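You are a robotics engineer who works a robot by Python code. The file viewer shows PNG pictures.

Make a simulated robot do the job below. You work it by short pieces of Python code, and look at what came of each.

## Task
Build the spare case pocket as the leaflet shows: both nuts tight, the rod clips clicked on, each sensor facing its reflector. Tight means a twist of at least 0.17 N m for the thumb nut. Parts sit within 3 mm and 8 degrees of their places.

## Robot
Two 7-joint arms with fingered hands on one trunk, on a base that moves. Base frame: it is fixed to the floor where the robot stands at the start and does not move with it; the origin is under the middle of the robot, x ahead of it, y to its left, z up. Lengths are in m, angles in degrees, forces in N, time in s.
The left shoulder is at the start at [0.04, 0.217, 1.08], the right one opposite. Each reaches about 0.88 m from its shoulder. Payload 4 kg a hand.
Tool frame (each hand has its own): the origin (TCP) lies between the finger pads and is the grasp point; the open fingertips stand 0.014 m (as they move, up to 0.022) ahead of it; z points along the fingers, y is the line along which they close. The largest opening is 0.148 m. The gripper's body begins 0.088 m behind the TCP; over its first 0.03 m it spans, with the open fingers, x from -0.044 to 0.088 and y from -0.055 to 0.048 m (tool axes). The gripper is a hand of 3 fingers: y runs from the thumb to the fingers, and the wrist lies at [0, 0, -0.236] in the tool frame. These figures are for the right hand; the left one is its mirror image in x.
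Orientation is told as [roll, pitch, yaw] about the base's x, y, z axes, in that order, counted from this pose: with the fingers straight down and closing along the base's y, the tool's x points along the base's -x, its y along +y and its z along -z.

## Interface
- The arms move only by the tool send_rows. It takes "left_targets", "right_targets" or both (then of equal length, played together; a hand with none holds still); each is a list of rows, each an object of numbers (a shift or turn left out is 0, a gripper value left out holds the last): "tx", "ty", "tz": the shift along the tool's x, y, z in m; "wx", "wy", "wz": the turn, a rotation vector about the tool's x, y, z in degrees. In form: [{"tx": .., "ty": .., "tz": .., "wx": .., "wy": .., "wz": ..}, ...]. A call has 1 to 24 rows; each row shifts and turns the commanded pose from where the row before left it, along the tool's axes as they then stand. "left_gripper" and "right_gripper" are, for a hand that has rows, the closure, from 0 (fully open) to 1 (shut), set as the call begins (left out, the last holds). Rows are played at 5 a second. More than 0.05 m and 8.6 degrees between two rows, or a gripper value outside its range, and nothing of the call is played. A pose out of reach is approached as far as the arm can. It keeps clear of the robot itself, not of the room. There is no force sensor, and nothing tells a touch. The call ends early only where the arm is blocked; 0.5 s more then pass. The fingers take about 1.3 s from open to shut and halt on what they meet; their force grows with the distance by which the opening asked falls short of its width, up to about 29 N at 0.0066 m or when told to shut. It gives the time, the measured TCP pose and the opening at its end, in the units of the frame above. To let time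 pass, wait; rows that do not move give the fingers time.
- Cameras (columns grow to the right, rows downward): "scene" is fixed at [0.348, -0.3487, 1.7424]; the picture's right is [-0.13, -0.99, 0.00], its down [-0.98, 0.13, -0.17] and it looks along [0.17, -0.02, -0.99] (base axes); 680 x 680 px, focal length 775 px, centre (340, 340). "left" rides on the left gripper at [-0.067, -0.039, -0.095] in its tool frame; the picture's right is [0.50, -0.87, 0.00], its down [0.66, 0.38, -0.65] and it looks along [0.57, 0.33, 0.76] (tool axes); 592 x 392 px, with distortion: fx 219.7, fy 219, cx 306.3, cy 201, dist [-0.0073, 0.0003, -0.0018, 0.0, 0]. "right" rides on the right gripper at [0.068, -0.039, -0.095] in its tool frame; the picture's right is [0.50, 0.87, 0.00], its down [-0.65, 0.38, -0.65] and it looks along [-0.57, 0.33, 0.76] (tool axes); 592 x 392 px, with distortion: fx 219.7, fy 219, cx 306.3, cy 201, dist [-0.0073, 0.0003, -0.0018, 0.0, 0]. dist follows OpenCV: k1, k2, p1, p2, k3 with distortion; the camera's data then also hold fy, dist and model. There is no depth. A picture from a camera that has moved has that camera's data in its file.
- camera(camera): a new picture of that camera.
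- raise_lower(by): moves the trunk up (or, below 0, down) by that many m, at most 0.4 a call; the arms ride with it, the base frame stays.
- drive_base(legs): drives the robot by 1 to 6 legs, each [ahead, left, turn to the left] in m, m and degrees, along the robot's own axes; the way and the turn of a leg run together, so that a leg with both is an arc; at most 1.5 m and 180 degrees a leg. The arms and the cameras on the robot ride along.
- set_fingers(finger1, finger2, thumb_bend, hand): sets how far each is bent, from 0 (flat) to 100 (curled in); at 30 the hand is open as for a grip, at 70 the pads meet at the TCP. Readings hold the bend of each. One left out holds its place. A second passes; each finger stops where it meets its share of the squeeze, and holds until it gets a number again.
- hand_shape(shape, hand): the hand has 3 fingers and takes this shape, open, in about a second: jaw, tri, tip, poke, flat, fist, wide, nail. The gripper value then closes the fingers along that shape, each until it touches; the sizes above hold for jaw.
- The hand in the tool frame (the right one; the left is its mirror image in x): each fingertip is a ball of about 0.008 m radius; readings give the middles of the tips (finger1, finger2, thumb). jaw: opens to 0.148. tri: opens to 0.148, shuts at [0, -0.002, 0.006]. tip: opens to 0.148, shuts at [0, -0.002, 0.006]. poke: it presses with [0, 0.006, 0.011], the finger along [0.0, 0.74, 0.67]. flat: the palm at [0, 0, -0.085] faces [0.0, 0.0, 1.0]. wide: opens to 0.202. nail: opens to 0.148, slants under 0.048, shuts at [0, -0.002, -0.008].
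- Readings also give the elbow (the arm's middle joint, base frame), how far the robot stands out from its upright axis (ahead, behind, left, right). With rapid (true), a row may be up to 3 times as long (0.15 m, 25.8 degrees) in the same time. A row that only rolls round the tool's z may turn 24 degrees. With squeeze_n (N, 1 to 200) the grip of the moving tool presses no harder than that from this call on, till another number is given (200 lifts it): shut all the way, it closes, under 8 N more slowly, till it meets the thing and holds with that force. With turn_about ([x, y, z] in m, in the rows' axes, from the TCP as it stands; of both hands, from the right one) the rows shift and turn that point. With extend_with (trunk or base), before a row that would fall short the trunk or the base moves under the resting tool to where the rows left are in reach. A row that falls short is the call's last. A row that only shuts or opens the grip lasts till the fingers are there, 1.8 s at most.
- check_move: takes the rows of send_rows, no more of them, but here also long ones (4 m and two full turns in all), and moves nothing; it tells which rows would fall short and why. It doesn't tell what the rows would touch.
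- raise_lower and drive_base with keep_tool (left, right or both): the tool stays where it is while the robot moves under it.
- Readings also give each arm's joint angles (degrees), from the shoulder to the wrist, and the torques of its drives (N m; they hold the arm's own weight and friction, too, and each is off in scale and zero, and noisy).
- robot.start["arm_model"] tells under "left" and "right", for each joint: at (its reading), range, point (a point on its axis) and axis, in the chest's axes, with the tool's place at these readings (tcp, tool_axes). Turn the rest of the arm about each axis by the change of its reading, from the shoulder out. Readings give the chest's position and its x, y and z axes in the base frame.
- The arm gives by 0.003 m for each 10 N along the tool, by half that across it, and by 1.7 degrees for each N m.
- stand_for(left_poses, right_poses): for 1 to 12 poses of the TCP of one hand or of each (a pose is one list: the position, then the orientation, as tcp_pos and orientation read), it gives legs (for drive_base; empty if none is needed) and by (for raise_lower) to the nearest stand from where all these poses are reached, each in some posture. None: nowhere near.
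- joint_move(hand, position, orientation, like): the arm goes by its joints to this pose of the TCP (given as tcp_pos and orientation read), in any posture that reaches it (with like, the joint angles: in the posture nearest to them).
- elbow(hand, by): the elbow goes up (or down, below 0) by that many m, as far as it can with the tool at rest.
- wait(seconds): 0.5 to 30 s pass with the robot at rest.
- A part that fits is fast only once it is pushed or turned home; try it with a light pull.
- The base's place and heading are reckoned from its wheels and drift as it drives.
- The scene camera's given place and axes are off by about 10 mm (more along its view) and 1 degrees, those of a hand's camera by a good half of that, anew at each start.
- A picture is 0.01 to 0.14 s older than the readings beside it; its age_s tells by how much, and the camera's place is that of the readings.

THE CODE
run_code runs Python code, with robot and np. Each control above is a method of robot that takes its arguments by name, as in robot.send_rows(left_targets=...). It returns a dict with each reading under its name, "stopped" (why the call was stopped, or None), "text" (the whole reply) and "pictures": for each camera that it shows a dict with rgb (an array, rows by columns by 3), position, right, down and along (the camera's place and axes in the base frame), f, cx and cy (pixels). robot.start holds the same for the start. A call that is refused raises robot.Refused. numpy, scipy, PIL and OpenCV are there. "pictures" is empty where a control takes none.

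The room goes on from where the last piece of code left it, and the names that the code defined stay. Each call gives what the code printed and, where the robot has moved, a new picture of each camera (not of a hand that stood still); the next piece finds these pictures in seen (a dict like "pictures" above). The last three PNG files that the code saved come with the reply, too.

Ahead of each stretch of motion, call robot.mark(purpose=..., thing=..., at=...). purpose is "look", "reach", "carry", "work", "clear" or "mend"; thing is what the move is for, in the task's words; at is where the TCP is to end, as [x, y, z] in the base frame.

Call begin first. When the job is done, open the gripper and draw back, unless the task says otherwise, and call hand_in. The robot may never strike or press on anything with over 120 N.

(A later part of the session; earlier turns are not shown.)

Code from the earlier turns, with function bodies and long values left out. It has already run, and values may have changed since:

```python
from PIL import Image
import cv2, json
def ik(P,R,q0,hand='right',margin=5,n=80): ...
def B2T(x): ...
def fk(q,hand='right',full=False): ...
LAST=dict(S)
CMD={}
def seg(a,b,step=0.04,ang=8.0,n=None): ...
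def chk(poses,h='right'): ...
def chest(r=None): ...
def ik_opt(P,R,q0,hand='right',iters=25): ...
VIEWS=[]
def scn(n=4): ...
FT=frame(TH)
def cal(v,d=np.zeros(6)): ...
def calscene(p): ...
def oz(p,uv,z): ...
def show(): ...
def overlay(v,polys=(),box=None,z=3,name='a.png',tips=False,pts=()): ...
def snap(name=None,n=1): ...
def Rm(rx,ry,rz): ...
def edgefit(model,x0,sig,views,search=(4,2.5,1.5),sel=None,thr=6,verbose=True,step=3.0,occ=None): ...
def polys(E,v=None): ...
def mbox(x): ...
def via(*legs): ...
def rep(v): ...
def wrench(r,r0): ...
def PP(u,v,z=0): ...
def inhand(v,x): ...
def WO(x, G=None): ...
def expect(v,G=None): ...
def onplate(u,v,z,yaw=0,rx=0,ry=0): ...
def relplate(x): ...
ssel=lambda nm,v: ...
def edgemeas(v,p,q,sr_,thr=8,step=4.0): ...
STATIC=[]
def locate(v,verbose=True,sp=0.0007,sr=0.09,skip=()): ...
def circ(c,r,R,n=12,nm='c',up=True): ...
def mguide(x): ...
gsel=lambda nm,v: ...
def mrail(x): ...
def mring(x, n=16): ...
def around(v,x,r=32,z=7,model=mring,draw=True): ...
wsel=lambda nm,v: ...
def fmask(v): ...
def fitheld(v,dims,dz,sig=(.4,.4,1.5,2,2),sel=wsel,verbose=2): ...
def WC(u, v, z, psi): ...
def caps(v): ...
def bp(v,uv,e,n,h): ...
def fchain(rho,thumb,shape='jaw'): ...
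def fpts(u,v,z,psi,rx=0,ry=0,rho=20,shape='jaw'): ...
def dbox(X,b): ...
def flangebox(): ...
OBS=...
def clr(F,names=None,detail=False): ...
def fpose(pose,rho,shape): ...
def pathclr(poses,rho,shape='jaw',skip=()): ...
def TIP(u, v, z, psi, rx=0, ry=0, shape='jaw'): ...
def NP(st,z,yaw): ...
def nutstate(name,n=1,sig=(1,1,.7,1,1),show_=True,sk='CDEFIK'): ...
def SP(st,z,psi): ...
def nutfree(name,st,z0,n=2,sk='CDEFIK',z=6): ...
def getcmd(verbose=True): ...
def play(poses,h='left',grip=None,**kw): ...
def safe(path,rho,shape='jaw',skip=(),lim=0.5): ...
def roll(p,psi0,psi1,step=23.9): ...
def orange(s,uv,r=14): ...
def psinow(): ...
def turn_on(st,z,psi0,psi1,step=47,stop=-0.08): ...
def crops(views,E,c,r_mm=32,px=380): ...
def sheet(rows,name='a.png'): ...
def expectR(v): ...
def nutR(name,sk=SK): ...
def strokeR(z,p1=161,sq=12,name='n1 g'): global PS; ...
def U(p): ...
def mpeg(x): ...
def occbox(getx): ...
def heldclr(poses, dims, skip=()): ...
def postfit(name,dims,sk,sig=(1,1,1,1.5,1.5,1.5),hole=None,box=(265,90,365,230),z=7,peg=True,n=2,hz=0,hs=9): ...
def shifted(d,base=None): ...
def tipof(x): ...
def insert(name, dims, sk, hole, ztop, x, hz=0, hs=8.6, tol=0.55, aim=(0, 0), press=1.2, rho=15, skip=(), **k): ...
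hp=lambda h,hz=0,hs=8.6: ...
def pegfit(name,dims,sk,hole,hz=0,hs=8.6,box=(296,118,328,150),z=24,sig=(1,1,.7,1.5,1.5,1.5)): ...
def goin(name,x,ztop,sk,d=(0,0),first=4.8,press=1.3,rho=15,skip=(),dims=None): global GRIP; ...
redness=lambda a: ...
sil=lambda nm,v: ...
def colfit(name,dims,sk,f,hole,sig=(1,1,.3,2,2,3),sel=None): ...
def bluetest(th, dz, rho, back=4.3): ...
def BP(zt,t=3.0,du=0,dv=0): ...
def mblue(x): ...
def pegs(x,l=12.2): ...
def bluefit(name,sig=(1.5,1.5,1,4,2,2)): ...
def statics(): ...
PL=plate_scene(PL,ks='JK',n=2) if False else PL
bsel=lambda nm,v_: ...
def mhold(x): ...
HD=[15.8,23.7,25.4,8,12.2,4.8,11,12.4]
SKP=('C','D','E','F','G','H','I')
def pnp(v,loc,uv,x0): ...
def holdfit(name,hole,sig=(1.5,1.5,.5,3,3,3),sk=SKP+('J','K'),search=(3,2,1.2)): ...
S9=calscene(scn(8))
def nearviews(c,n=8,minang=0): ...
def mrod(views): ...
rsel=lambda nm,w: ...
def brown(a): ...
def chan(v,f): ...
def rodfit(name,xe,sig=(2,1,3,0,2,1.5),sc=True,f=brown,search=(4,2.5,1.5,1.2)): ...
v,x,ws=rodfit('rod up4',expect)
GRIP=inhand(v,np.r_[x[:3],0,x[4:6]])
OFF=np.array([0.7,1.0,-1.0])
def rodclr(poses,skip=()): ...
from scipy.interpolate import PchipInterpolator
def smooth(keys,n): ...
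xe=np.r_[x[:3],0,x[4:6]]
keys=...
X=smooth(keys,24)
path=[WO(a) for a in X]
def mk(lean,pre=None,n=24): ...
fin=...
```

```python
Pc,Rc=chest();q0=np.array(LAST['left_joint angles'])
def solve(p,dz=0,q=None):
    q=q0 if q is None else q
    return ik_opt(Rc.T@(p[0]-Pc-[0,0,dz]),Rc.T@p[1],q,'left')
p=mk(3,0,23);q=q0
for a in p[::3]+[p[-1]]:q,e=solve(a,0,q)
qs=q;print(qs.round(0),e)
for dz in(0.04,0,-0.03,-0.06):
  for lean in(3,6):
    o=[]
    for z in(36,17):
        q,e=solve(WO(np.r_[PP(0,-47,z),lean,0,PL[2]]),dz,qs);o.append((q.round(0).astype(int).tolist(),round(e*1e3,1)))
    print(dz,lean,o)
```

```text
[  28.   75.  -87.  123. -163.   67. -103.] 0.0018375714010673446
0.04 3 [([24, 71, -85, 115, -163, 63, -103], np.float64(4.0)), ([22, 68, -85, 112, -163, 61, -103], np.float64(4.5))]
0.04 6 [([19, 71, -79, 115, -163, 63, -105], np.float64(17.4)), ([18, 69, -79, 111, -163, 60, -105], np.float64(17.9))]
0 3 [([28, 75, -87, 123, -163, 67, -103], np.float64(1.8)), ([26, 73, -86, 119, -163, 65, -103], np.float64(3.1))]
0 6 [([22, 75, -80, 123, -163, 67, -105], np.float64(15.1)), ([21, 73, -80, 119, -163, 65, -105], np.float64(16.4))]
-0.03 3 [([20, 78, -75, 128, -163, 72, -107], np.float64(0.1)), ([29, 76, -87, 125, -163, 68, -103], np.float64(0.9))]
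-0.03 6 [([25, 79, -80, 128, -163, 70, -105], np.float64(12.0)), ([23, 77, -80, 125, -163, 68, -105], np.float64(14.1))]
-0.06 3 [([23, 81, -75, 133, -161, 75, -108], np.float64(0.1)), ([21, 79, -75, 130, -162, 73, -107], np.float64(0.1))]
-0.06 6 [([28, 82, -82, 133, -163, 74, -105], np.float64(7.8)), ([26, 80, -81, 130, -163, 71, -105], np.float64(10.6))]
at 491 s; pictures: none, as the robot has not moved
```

```python
def manifold(p,qs,dz=0):
    P,R=Rc.T@(p[0]-Pc-[0,0,dz]),Rc.T@p[1];out=[]
    for sg in(1,-1):
        q,e=ik(P,R,qs,'left',margin=-40);nv0=None
        for i in range(14):
            _,_,pts,axs=fk(q,'left',True);pp=fk(q,'left')[0];J=np.vstack([np.cross(axs,pp-pts).T,axs.T]);nv=np.linalg.svd(J)[2][-1]
            if nv0 is None:nv=nv*sg*np.sign(nv[0])
            elif nv@nv0<0:nv=-nv
            nv0=nv;q,e=ik(P,R,q+nv*12,'left',margin=-40);out.append((sg*(i+1),q.round(0).astype(int).tolist(),round(e*1e3,1),(B2T(Pc+Rc@pts[3])*1e3).round(0).tolist()))
    return sorted(out)
for o in manifold(WO(np.r_[PP(0,-47,17),6,0,PL[2]]),qs)[::2]:print(o)
for nm,p in dict(clipK=TIP(*PP(140,-47,22),90),clipJ=TIP(*PP(-140,-47,22),90),push=TIP(*PP(-110,-47,22),90),flag=TIP(*PP(-110,13,50),120),sL=TIP(*PP(-47,-1.5,70),120),sR=TIP(*PP(97,-1.5,70),120)).items():
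    q,e=solve(p,0,qs);print(nm,q.round(0),round(e*1e3,1))
```

```text
(-14, [-27, 26, 10, 121, -193, 111, -182], np.float64(0.0), [-154.0, -311.0, 264.0])
(-12, [-28, 36, 1, 121, -186, 103, -166], np.float64(0.0), [-192.0, -273.0, 297.0])
(-10, [-27, 47, -9, 121, -179, 95, -150], np.float64(0.0), [-215.0, -228.0, 333.0])
(-8, [-23, 57, -21, 121, -175, 86, -136], np.float64(0.0), [-225.0, -183.0, 365.0])
(-6, [-15, 64, -36, 121, -172, 79, -123], np.float64(0.0), [-223.0, -145.0, 390.0])
(-4, [-3, 69, -52, 121, -171, 74, -113], np.float64(0.0), [-217.0, -116.0, 409.0])
(-2, [10, 72, -70, 121, -171, 70, -105], np.float64(0.0), [-208.0, -93.0, 423.0])
(1, [32, 73, -96, 121, -171, 65, -95], np.float64(0.0), [-203.0, -83.0, 429.0])
(3, [46, 71, -114, 121, -172, 62, -88], np.float64(0.0), [-192.0, -63.0, 440.0])
(5, [60, 69, -131, 121, -174, 59, -79], np.float64(0.0), [-176.0, -41.0, 452.0])
(7, [71, 63, -147, 121, -177, 55, -67], np.float64(0.0), [-154.0, -17.0, 464.0])
(9, [78, 56, -160, 121, -182, 52, -52], np.float64(0.0), [-120.0, 11.0, 476.0])
(11, [81, 47, -171, 121, -190, 50, -34], np.float64(0.0), [-75.0, 36.0, 484.0])
(13, [82, 37, -180, 121, -199, 51, -17], np.float64(0.0), [-22.0, 55.0, 486.0])
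clipK [  47.   55. -100.  121. -160.   80.   -7.] 0.1
clipJ [   2.   89.  -72.  110. -144.   34.  -22.] 0.0
push [   2.   87.  -69.  114. -148.   41.  -21.] 0.0
flag [  12.   88.  -68.  109. -131.   46.  -10.] 0.0
sL [  16.   85.  -66.  120. -142.   60.   -2.] 0.0
sR [  45.   66.  -87.  123. -152.   82.    8.] 0.2
at 491 s; pictures: none, as the robot has not moved
```

```python
LEAN=2.3
path=mk(LEAN,0,30);print(rodclr(path),pathclr(path,[11,11,14],'nail'))
t=chk(path[:24],'left');t2=chk(path[1::2],'left');print(t[:40],t2[:40]);assert t.startswith('every') and t2.startswith('every')
# split where the motion is slow, so that the second call starts gently
play(path[:24]);play(path[24:]);show()
v=locate(snap('rod over',2),skip=SKP+('J','K'));rep(v);xe=np.r_[expect(v),283.1,5.14];print(relplate(xe))
S13=calscene(scn(6));S13['name']='sc13'
a=Rm(*xe[3:6])[:,0];ends=[xe[:3]-a*141.5,xe[:3]+a*141.5]
sheet([crops([v,S13],None,ends[0]-[0,0,6],25,520)+crops([S13],None,ends[1],25,520),crops([v],mrod([v])(xe),ends[0]-[0,0,6],25,520)+crops([S13],mrod([S13])(xe),ends[0]-[0,0,6],25,520)+crops([S13],mrod([S13])(xe),ends[1],25,520)])
Image.fromarray(cv2.resize(v['rgb'],None,fx=2.5,fy=2.5,interpolation=cv2.INTER_CUBIC)).save('b.png')
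```

```text
{'s2': 13.3, 'w2': 16.3, 'hK': 5.0, 'hJ': 5.3} {'s1': 22.9, 'nutR': 23.2, 'redI': 22.7, 'blueP': 9.0, 'hK': 21.5}
every row is in reach
left fingertips at every row is in reach
left fingertips at
shape nail w 0.0115 bend [74.0, 73.0, 60.0] tips [[-7.9, 7.0, -10.3], [8.9, 6.9, -9.6], [-0.6, -13.5, -8.2]]
rod over {} eF(36)0.07 eB(42)0.21 eL(15)-0.22 d [2.22 1.81 0.77] sd [0.49 0.08 0.19]
true [  0.92 -57.46  31.19] psi 0.96 tilt [2.5  1.43] true-cmd [0.07 2.61 0.31] [ 0.17 -0.35 -0.02]
[ -0.64 -45.39  37.3    2.46  -0.35  -0.02]
at 498 s; pictures: scene, left, a.png, b.png
```

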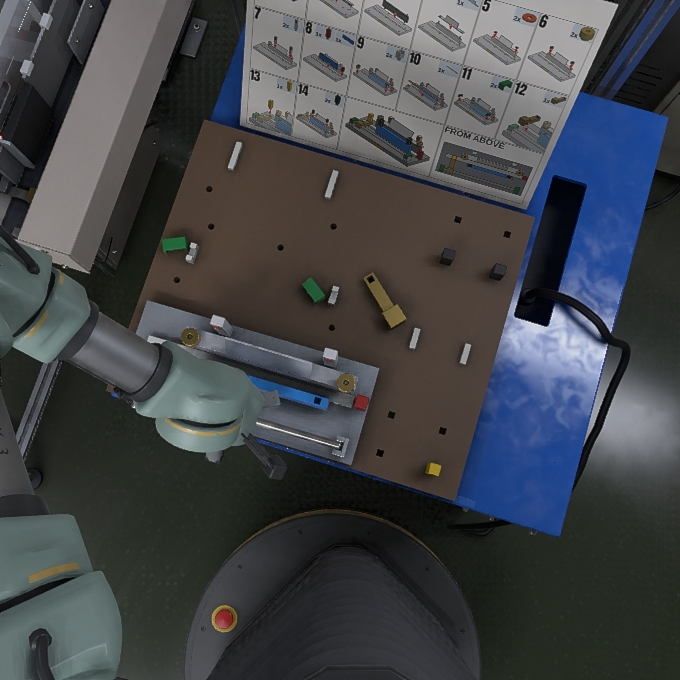

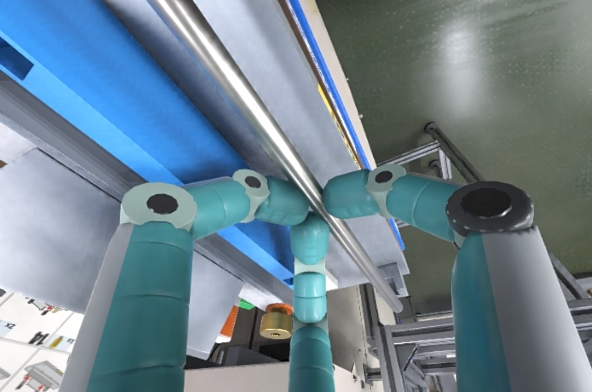

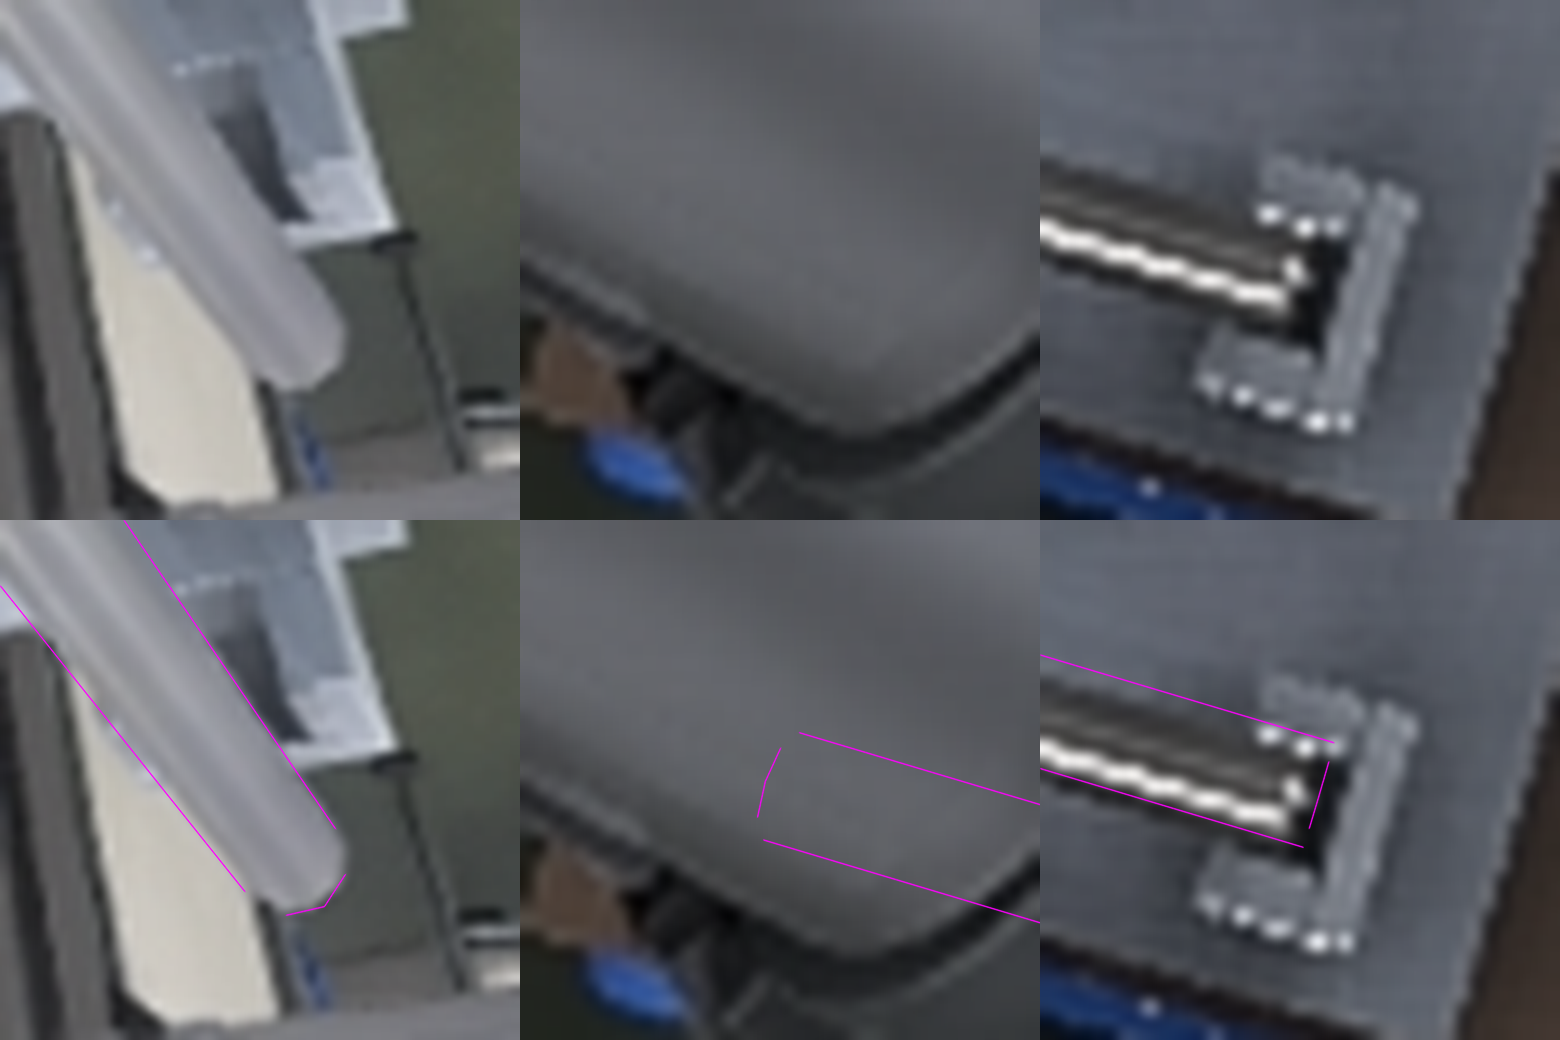

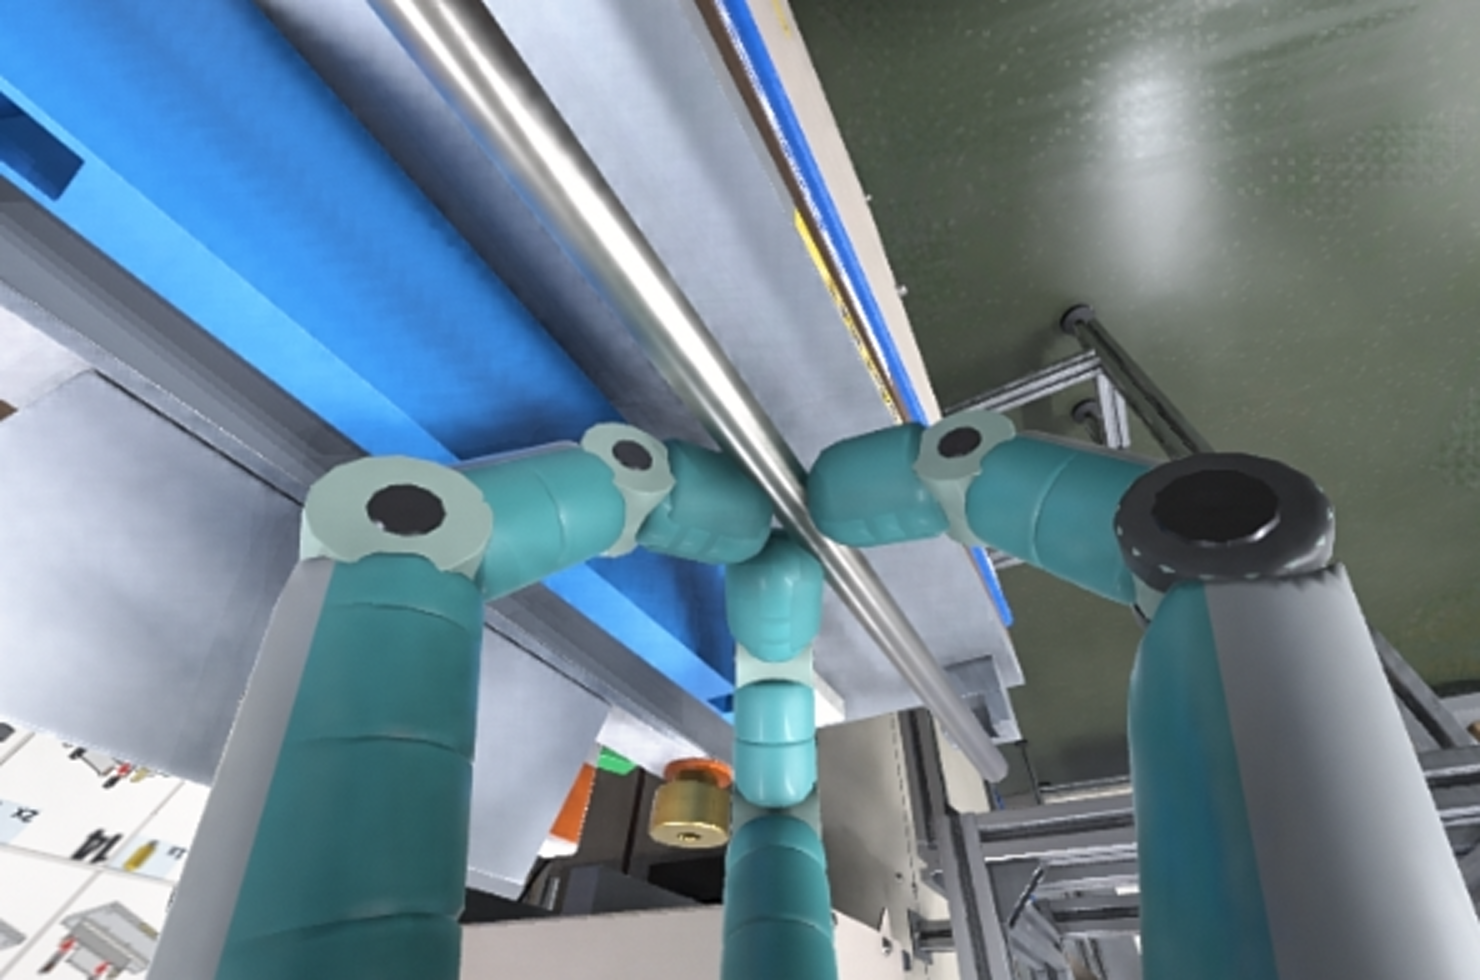

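```python
print(STATIC and [s[2] for s in STATIC])
def addstatics():
    out=[]
    P_=lambda u,v_,z:PP(u,v_,z)
    out+=[(P_(-60,-7.5,44.6),P_(110,-7.5,44.6),'bF'),(P_(-60,4.5,44.6),P_(110,4.5,44.6),'bB'),(P_(-60,-7.5,0),P_(110,-7.5,0),'bL')]
    return out
v=locate(v,skip=SKP+('J','K','eB'));rep(v);xe=np.r_[expect(v),283.1,5.14];print(relplate(xe))
xj2=edgefit(mhold,np.r_[onplate(-140,-47,25.7,180),HD],[0.01,1.5,1.5,0,0,0]+[0]*8,[v],search=(2,1.2),step=1.0,thr=4);print('J seen',relplate(xj2))
x=edgefit(mrod([v]),xe,[1,1,1,0,.6,.6,0,0],[v],search=(2,1.2),sel=rsel,step=3,verbose=1,thr=5);print('rod',relplate(x),inhand(v,x)[0])
xb=edgefit(mbox,OBS['blueP'],[1,1,1,0,0,0,0,0,0],[v],search=(2,1.2),step=2.0,thr=4);print('blue seen',relplate(xb))
a=Rm(*x[3:6])[:,0];ends=[x[:3]-a*141.5,x[:3]+a*141.5];print([relplate(np.r_[e,0,0,0])[:3] for e in ends])
E=mrod([v])(x)+mhold(np.r_[onplate(-140,-47,25.7,180),HD])
sheet([crops([v],None,ends[0]-[0,0,12],25,700)+crops([v],E,ends[0]-[0,0,12],25,700)])
sheet([[overlay(v,polys(mbox(OBS['blueP']))+[[statics()[0][0],statics()[0][1]]],z=2.5,name=None)]],'b.png')
```

```text
[]
rod over {} eF(37)-0.03 eL(14)-0.09 d [ 0.4   1.93 -0.65] sd [0.64 0.08 0.39]
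true [ -0.91 -57.34  29.77] psi 1.02 tilt [2.36 1.56] true-cmd [-1.76  2.73 -1.11] [ 0.03 -0.22  0.04]
[ -2.44 -45.22  35.88   2.32  -0.22   0.04]
fit [-138.51  -66.15   25.72    0.      0.    181.31   15.8    23.7    25.4     8.     12.2     4.8    11.     12.4 ] sd [0.01 0.07 0.06 0.   0.   0.   0.   0.   0.   0.   0.   0.   0.   0.  ]
J seen [-139.99  -46.61   25.72    0.      0.    180.  ]
fit [ -2.17 -60.48  32.97   2.32   0.68   1.81 283.1    5.14] sd [0.91 0.1  0.26 0.   0.14 0.06 0.   0.  ]
rod [ -3.56 -44.05  32.97   2.32   0.68   0.5 ] [ 1.4022 -2.9818 -3.2885]
fit [ 25.39 -16.54  44.15   0.     0.     1.31 170.    12.    44.6 ] sd [1.   0.33 0.28 0.   0.   0.   0.   0.   0.  ]
blue seen [25.   -0.76 44.15  0.    0.    0.  ]
[array([-145.04,  -45.29,   34.64]), array([137.93, -42.82,  31.29])]
at 498 s; pictures: a.png, b.png
```

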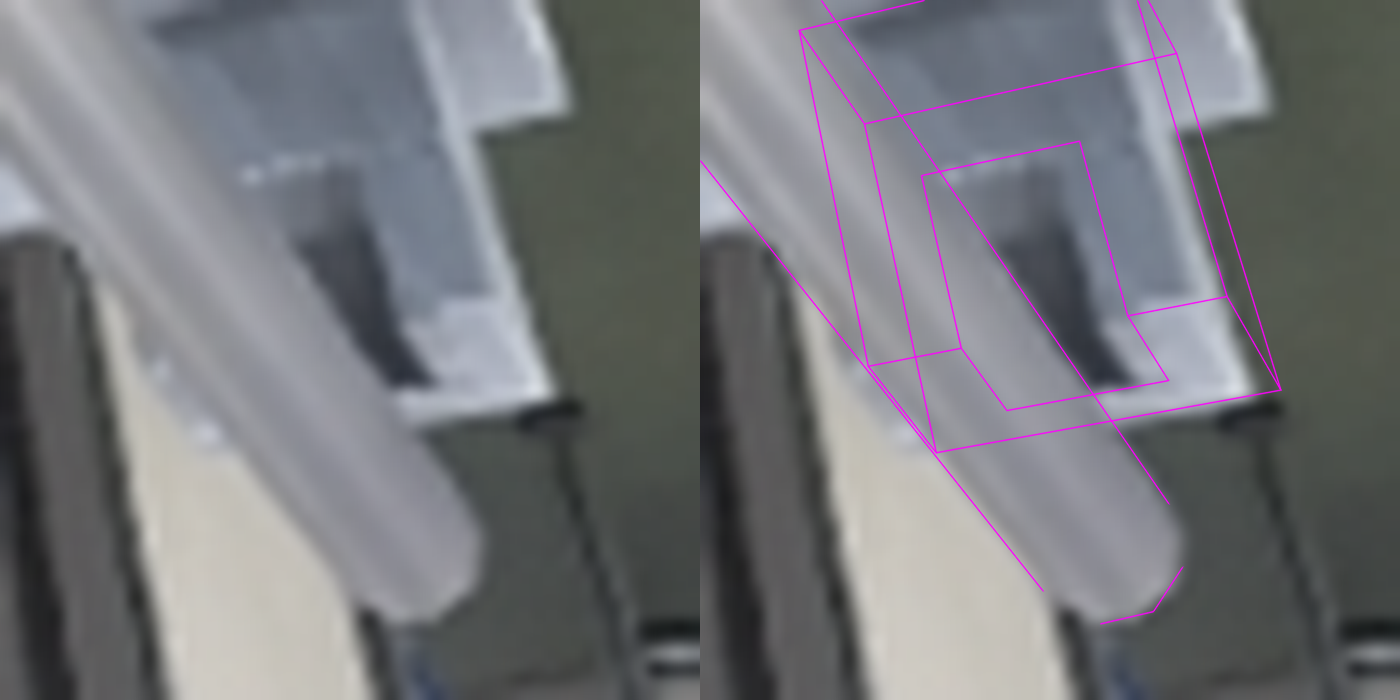

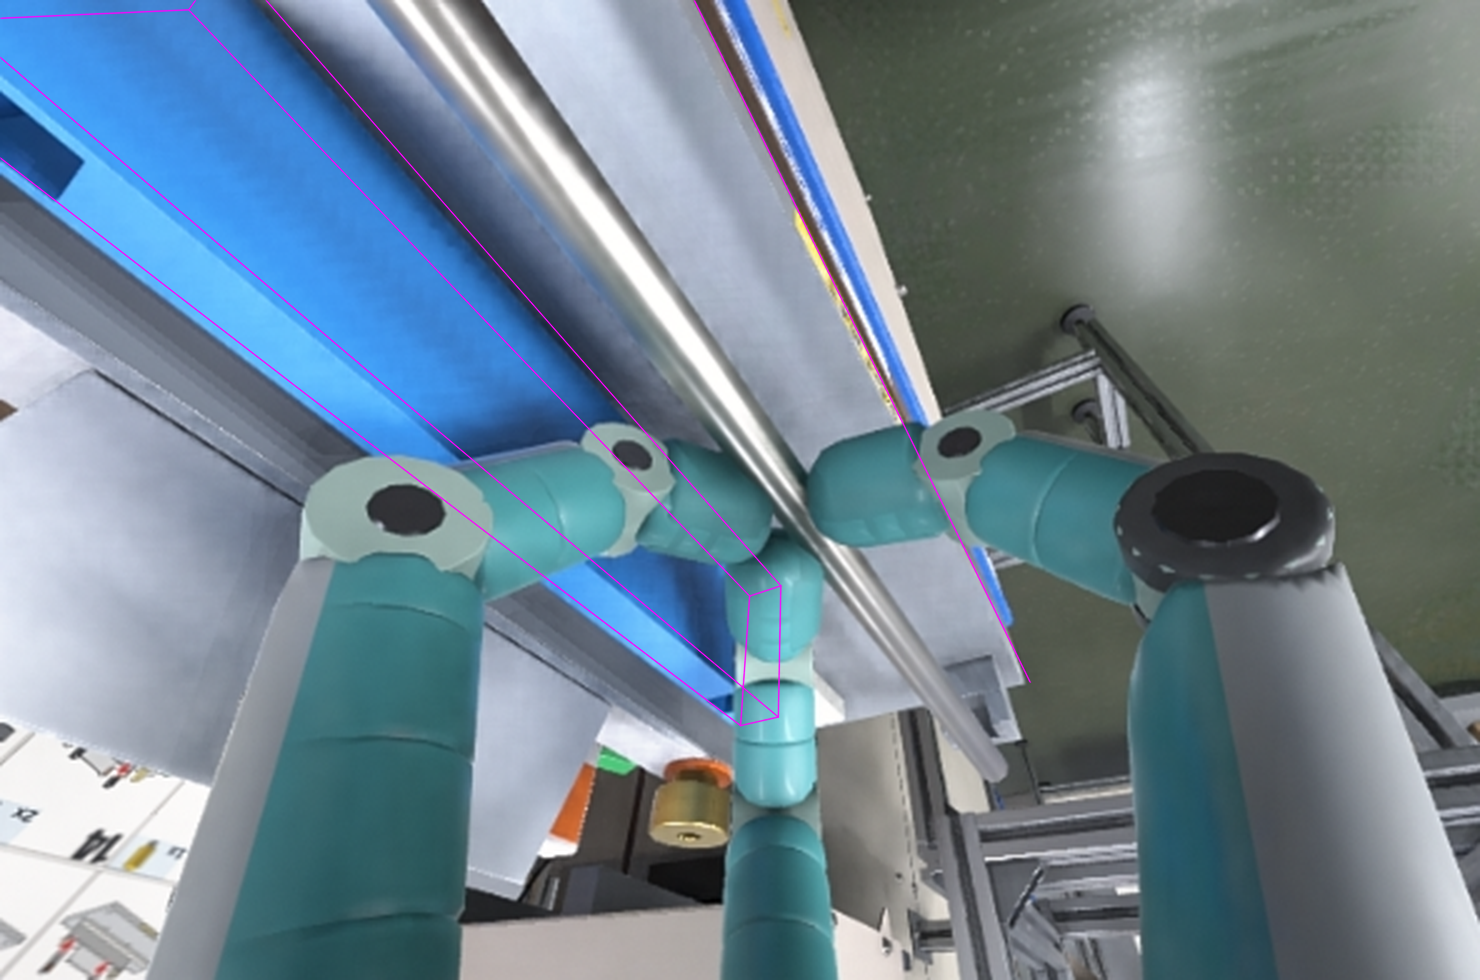

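```python
def rodlook(name,dv=0):
    v=snap(name,2);cal(v,np.zeros(6));rep(v);xe=np.r_[expect(v),283.6,5.1];print('expect',relplate(xe))
    S=calscene(scn(6));S['name']='sc'
    a=Rm(*xe[3:6])[:,0];ends=[xe[:3]-a*141.8,xe[:3]+a*141.8]
    E=mrod([v])(xe)+mhold(np.r_[onplate(-140,-47,25.7,180),HD]);c=PP(-140,-47,22);c2=PP(138,-47,25)
    sheet([crops([v],None,c,25,560)+crops([S],None,c2,20,560)+[cv2.resize(overlay(v,box=(230,130,410,310),z=3,name=None),(560,560))],crops([v],E,c,25,560)+crops([S],mrod([S])(xe),c2,20,560)+[cv2.resize(overlay(v,polys(mrod([v])(xe)),box=(230,130,410,310),z=3,name=None),(560,560))]]);return v,xe,S
T0=LAST['left_joint torques']
path=via((shifted([2.4,0.25,-3]),2),(shifted([2.4,0.25,-7.6]),1.6));print(chk(path,'left')[:30],pathclr(path,[11,11,14],'nail'))
play(path);show()
v,xe,S=rodlook('rod dip')
```

```text
every row is in reach
left fin {'plate': 21.7, 'blueP': 5.9}
shape nail w 0.0115 bend [74.0, 73.0, 60.0] tips [[-7.9, 7.0, -10.3], [8.9, 6.9, -9.6], [-0.6, -13.5, -8.2]]
true [  2.69 -57.6   22.44] psi 0.95 tilt [2.31 1.7 ] true-cmd [-0.56  2.22 -0.85] [-0.02 -0.08 -0.02]
expect [  1.16 -45.55  28.55   2.28  -0.08  -0.02]
at 500 s; pictures: scene, left, a.png
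```

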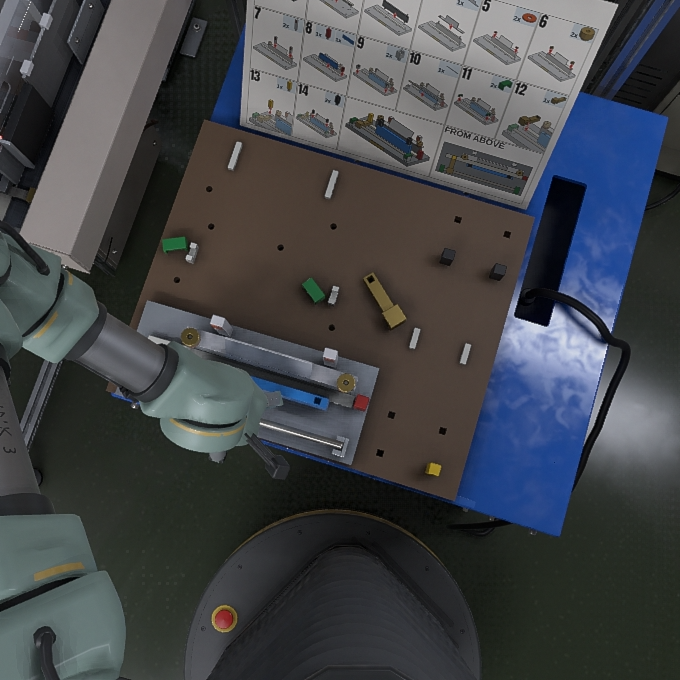

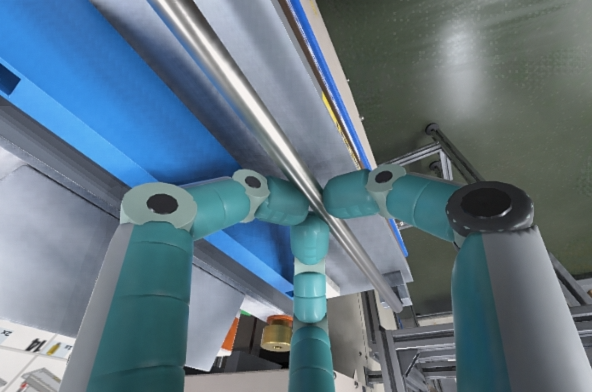

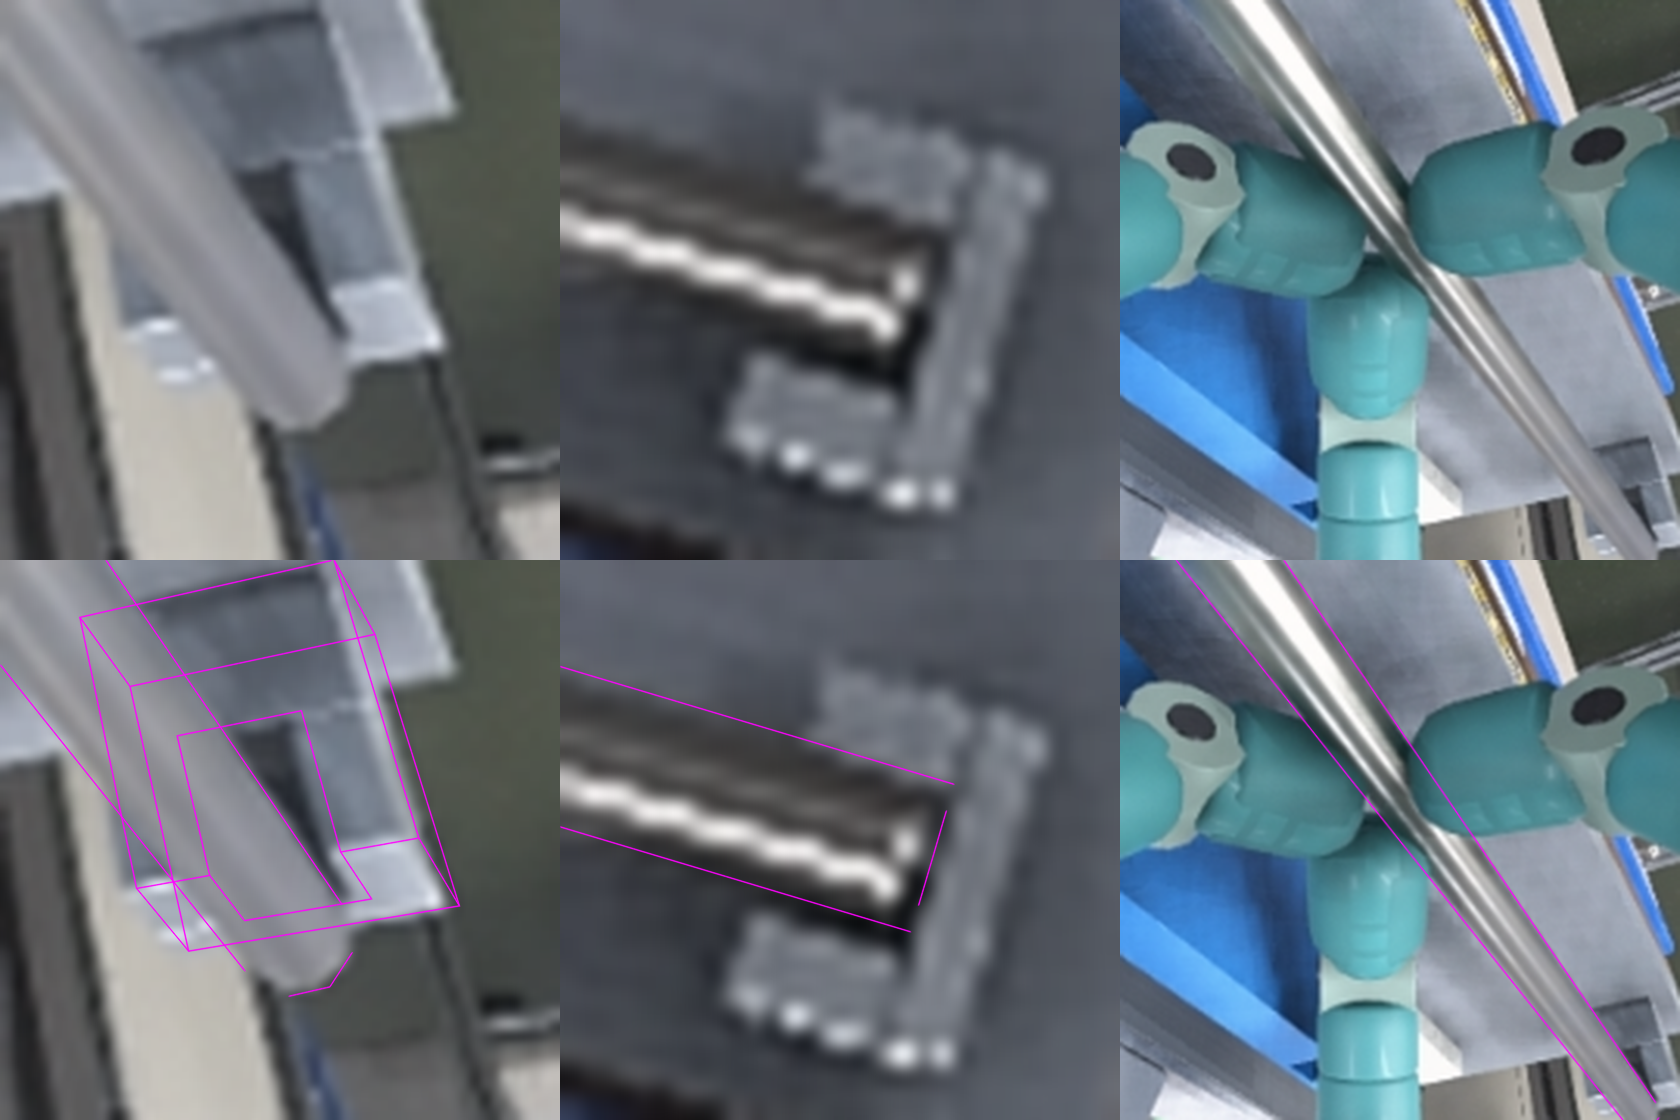

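```python
path=via((shifted([0.1,-0.4,-4]),2),(shifted([0.1,-0.5,-10.0]),2));t=chk(path,'left');print(t[:200],pathclr(path,[11,11,14],'nail'))
assert t.startswith('every')
play(path);show()
v,xe,S=rodlook('rod home');print(wrench(LAST,T0))
```

```text
every row is in reach
left fingertips at the last pose, as now bent (base frame): [[0.438, -0.242, 0.759], [0.445, -0.226, 0.76], [0.422, -0.226, 0.757]] {'plate': 11.7, 'blueP': 2.6}
shape nail w 0.0115 bend [74.0, 73.0, 60.0] tips [[-7.9, 7.0, -10.3], [8.9, 6.9, -9.6], [-0.6, -13.5, -8.2]]
true [  3.96 -60.81  13.31] psi 0.94 tilt [2.32 1.59] true-cmd [ 0.61 -0.49  0.03] [-0.01 -0.19 -0.04]
expect [  2.35 -48.79  19.43   2.28  -0.19  -0.04]
(array([ 0.9, -0. , -3.3]), array([ 0.07, -0.95, -0.55, -0.16,  0.04,  0.06,  0.01]))
at 501 s; pictures: scene, left, a.png
```

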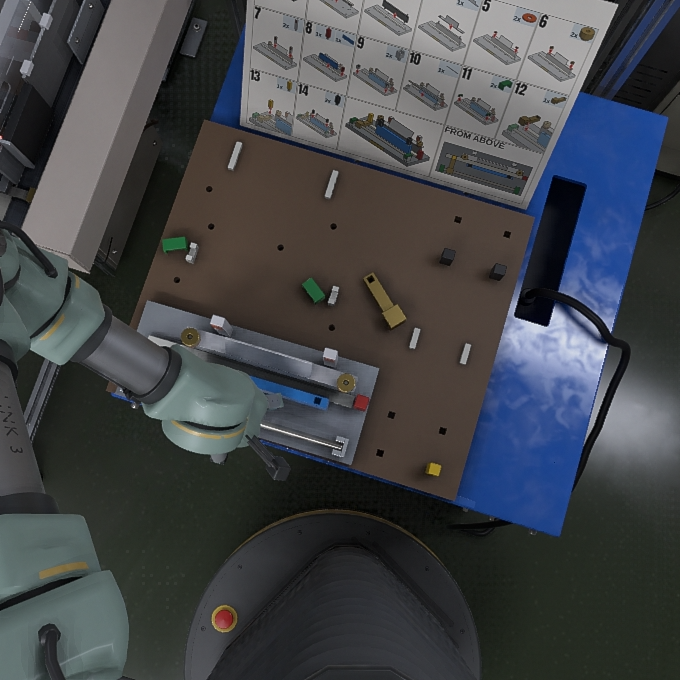

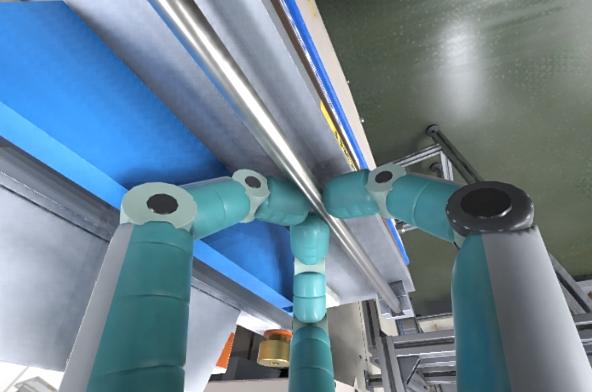

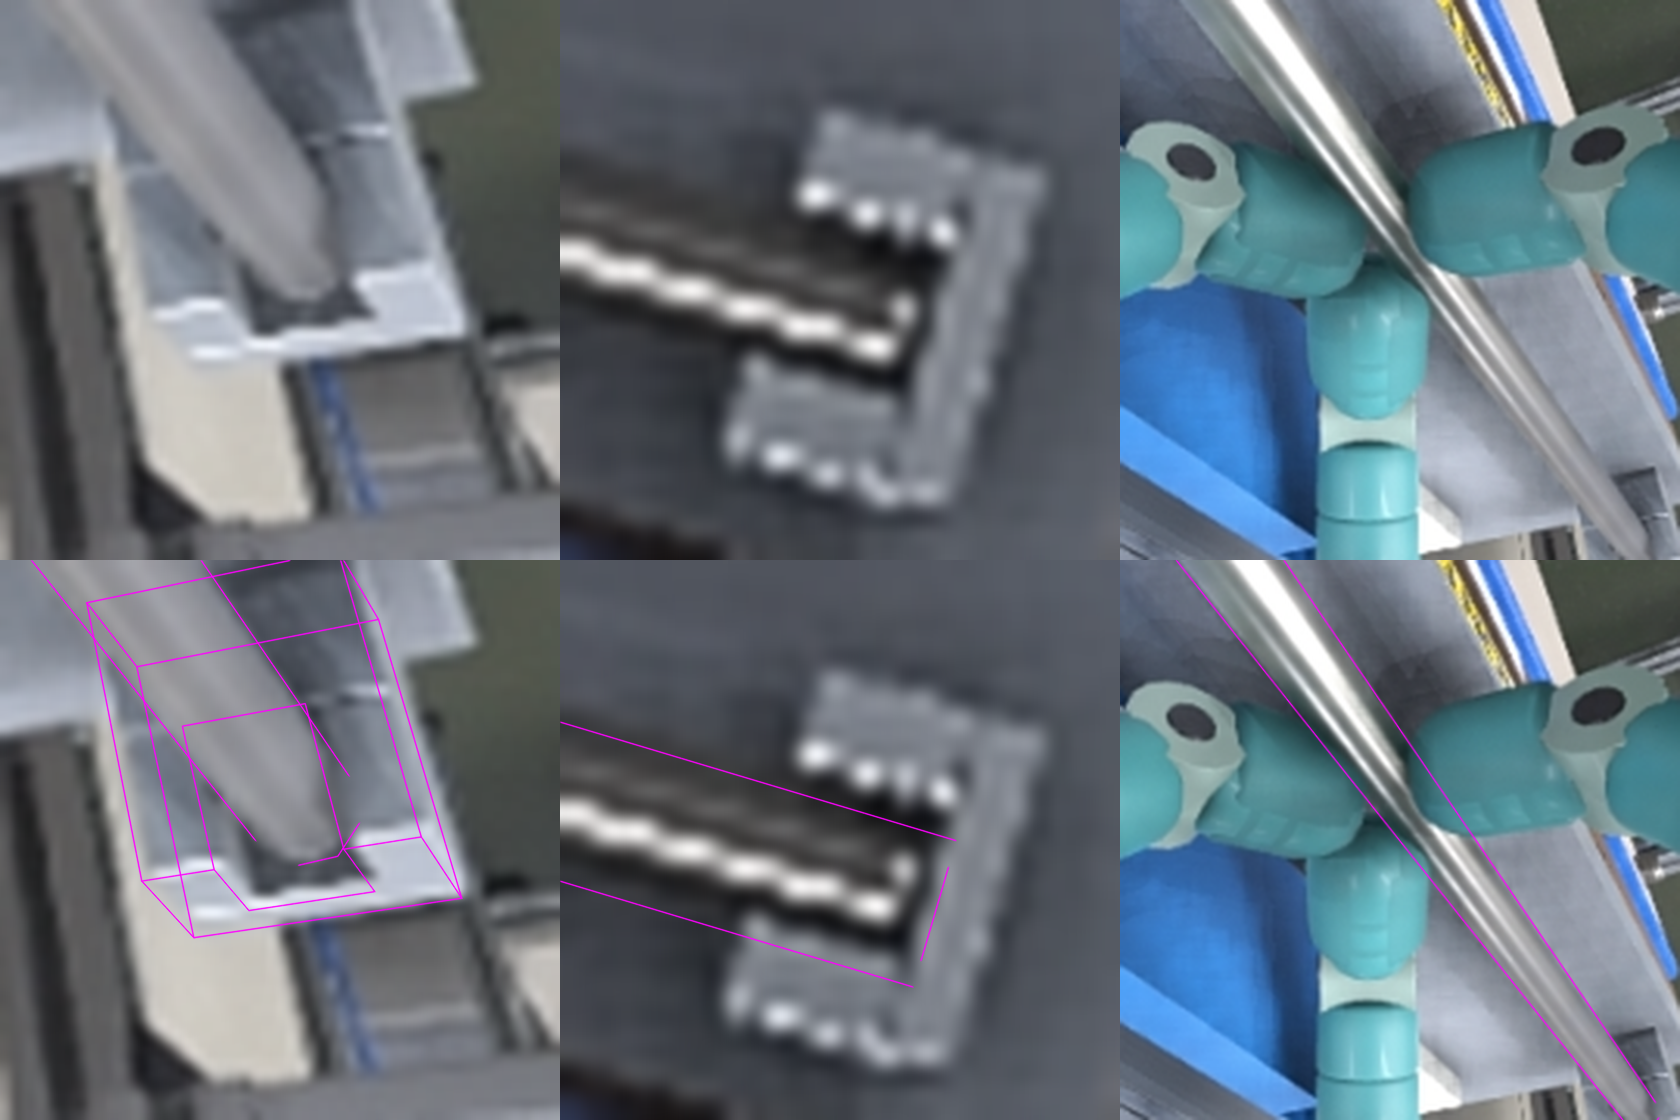

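```python
VN={w['name']:w for w in VIEWS if w.get('name')}
rows=[]
for c,ks in (((45,128,-8),['w2 down','n2 done','n2 grip','pre n1','pre w2']),((45,128,-8),['dark home','w2 up','n1 up','pre w1','h2 grip']),((-153,129,-8),['n2 grip','guide grip','pre n2','n2 f1','n2 up'])):
    rows.append(crops([VN[k] for k in ks],None,c,28,340))
sheet(rows)
```

```text
at 501 s; pictures: a.png
```

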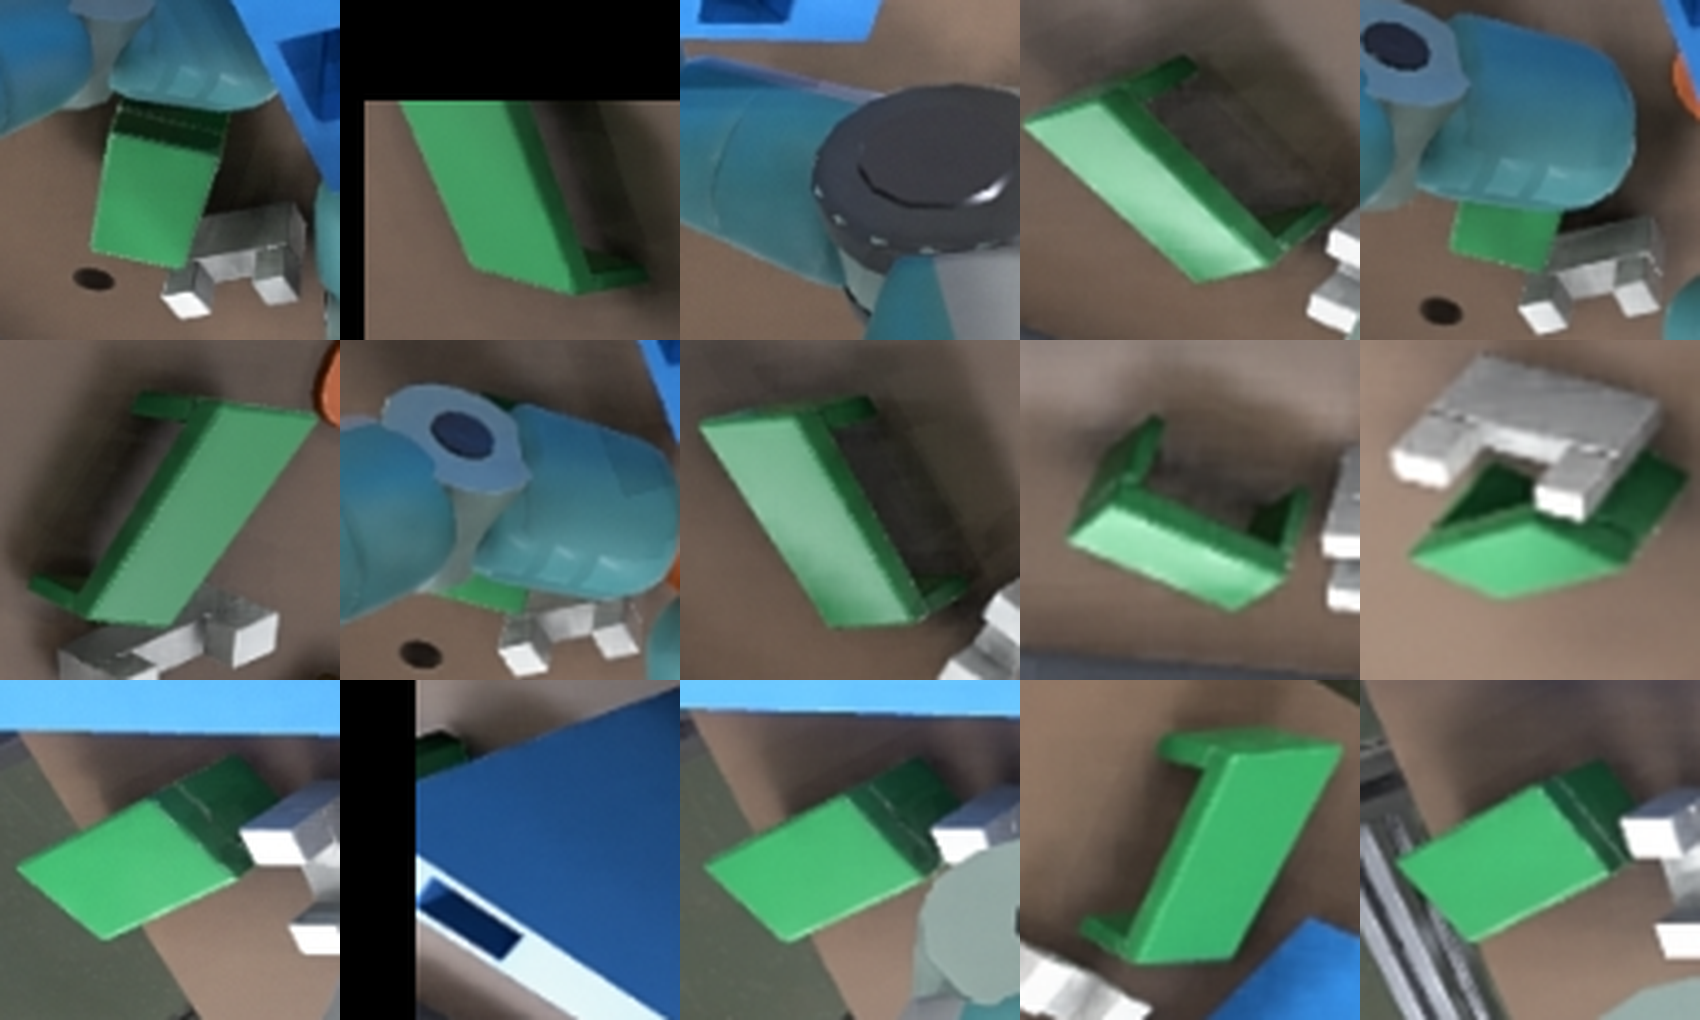

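```python
def mclip(x):
    # u,v,top z,rx,ry,yaw | L,W,H | top thickness, leg thickness
    R=Rm(*x[3:6]);o=np.array(x[:3]);a,b,H,t,e=x[6]/2,x[7]/2,x[8],x[9],x[10];P=lambda *q:o+R@np.array(q,float);U_,V_,Z=R.T;E=[]
    for s in(-1,1):
        E+=[(P(-a,s*b,0),P(a,s*b,0),Z,s*V_,'tl'),(P(s*a,-b,0),P(s*a,b,0),Z,s*U_,'te'),(P(s*a,-b,-H),P(s*a,b,-H),s*U_,s*U_,'be'),(P(-a+e,s*b,-t),P(a-e,s*b,-t),s*V_,s*V_,'ul')]
        for r in(-1,1):
            E+=[(P(s*a,r*b,0),P(s*a,r*b,-H),s*U_,r*V_,'vo'),(P(s*(a-e),r*b,-t),P(s*(a-e),r*b,-H),r*V_,r*V_,'vi'),(P(s*a,r*b,-H),P(s*(a-e),r*b,-H),r*V_,r*V_,'bs')]
    return E
def green(a):return 60+500*(a[...,1]-0.5*(a[...,0]+a[...,2]))/(a.sum(2)+40)
print(oz(S9,[140+692/4,190+400/4],-1),oz(S9,[140+138/4,190+215/4],-1))
k1=['n2 done','pre n1','dark home','n1 up','pre w1','h2 grip','w2 down'];k2=['n2 grip','pre n2','n2 f1','n2 up']
v1=[VN[k] for k in k1]+[S9];v2=[VN[k] for k in k2]+[S9]
xc1=edgefit(mclip,[47,128,-1,0,0,-38,31,16,16.4,4,3],[3,3,2,0,0,6,2,2,2,1,1],v1,search=(6,4,2.5,1.5),step=1.0,thr=5)
xc2=edgefit(mclip,np.r_[-154,129,xc1[2],0,0,20,xc1[6:]],[3,3,.3,0,0,6,.3,.3,.3,.1,.1],v2,search=(6,4,2.5,1.5),step=1.0,thr=5)
sheet([crops(v1[:5],mclip(xc1),xc1[:3]-[0,0,7],28,340),crops(v1[5:],mclip(xc1),xc1[:3]-[0,0,7],28,340),crops(v2,mclip(xc2),xc2[:3]-[0,0,7],28,340)])
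```

```text
[ 44.5 125.2  -1. ] [-152.2  128.7   -1. ]
fit [ 44.25 126.06  -1.04   0.     0.   -36.13  30.05  15.54  16.5   -0.22   2.58] sd [0.02 0.03 0.03 0.   0.   0.13 0.06 0.05 0.11 0.08 0.06]
fit [-153.81  129.06   -1.      0.      0.     24.58   30.56   15.85   16.18   -0.12    2.62] sd [0.03 0.03 0.03 0.   0.   0.14 0.05 0.05 0.14 0.08 0.06]
at 501 s; pictures: a.png
```

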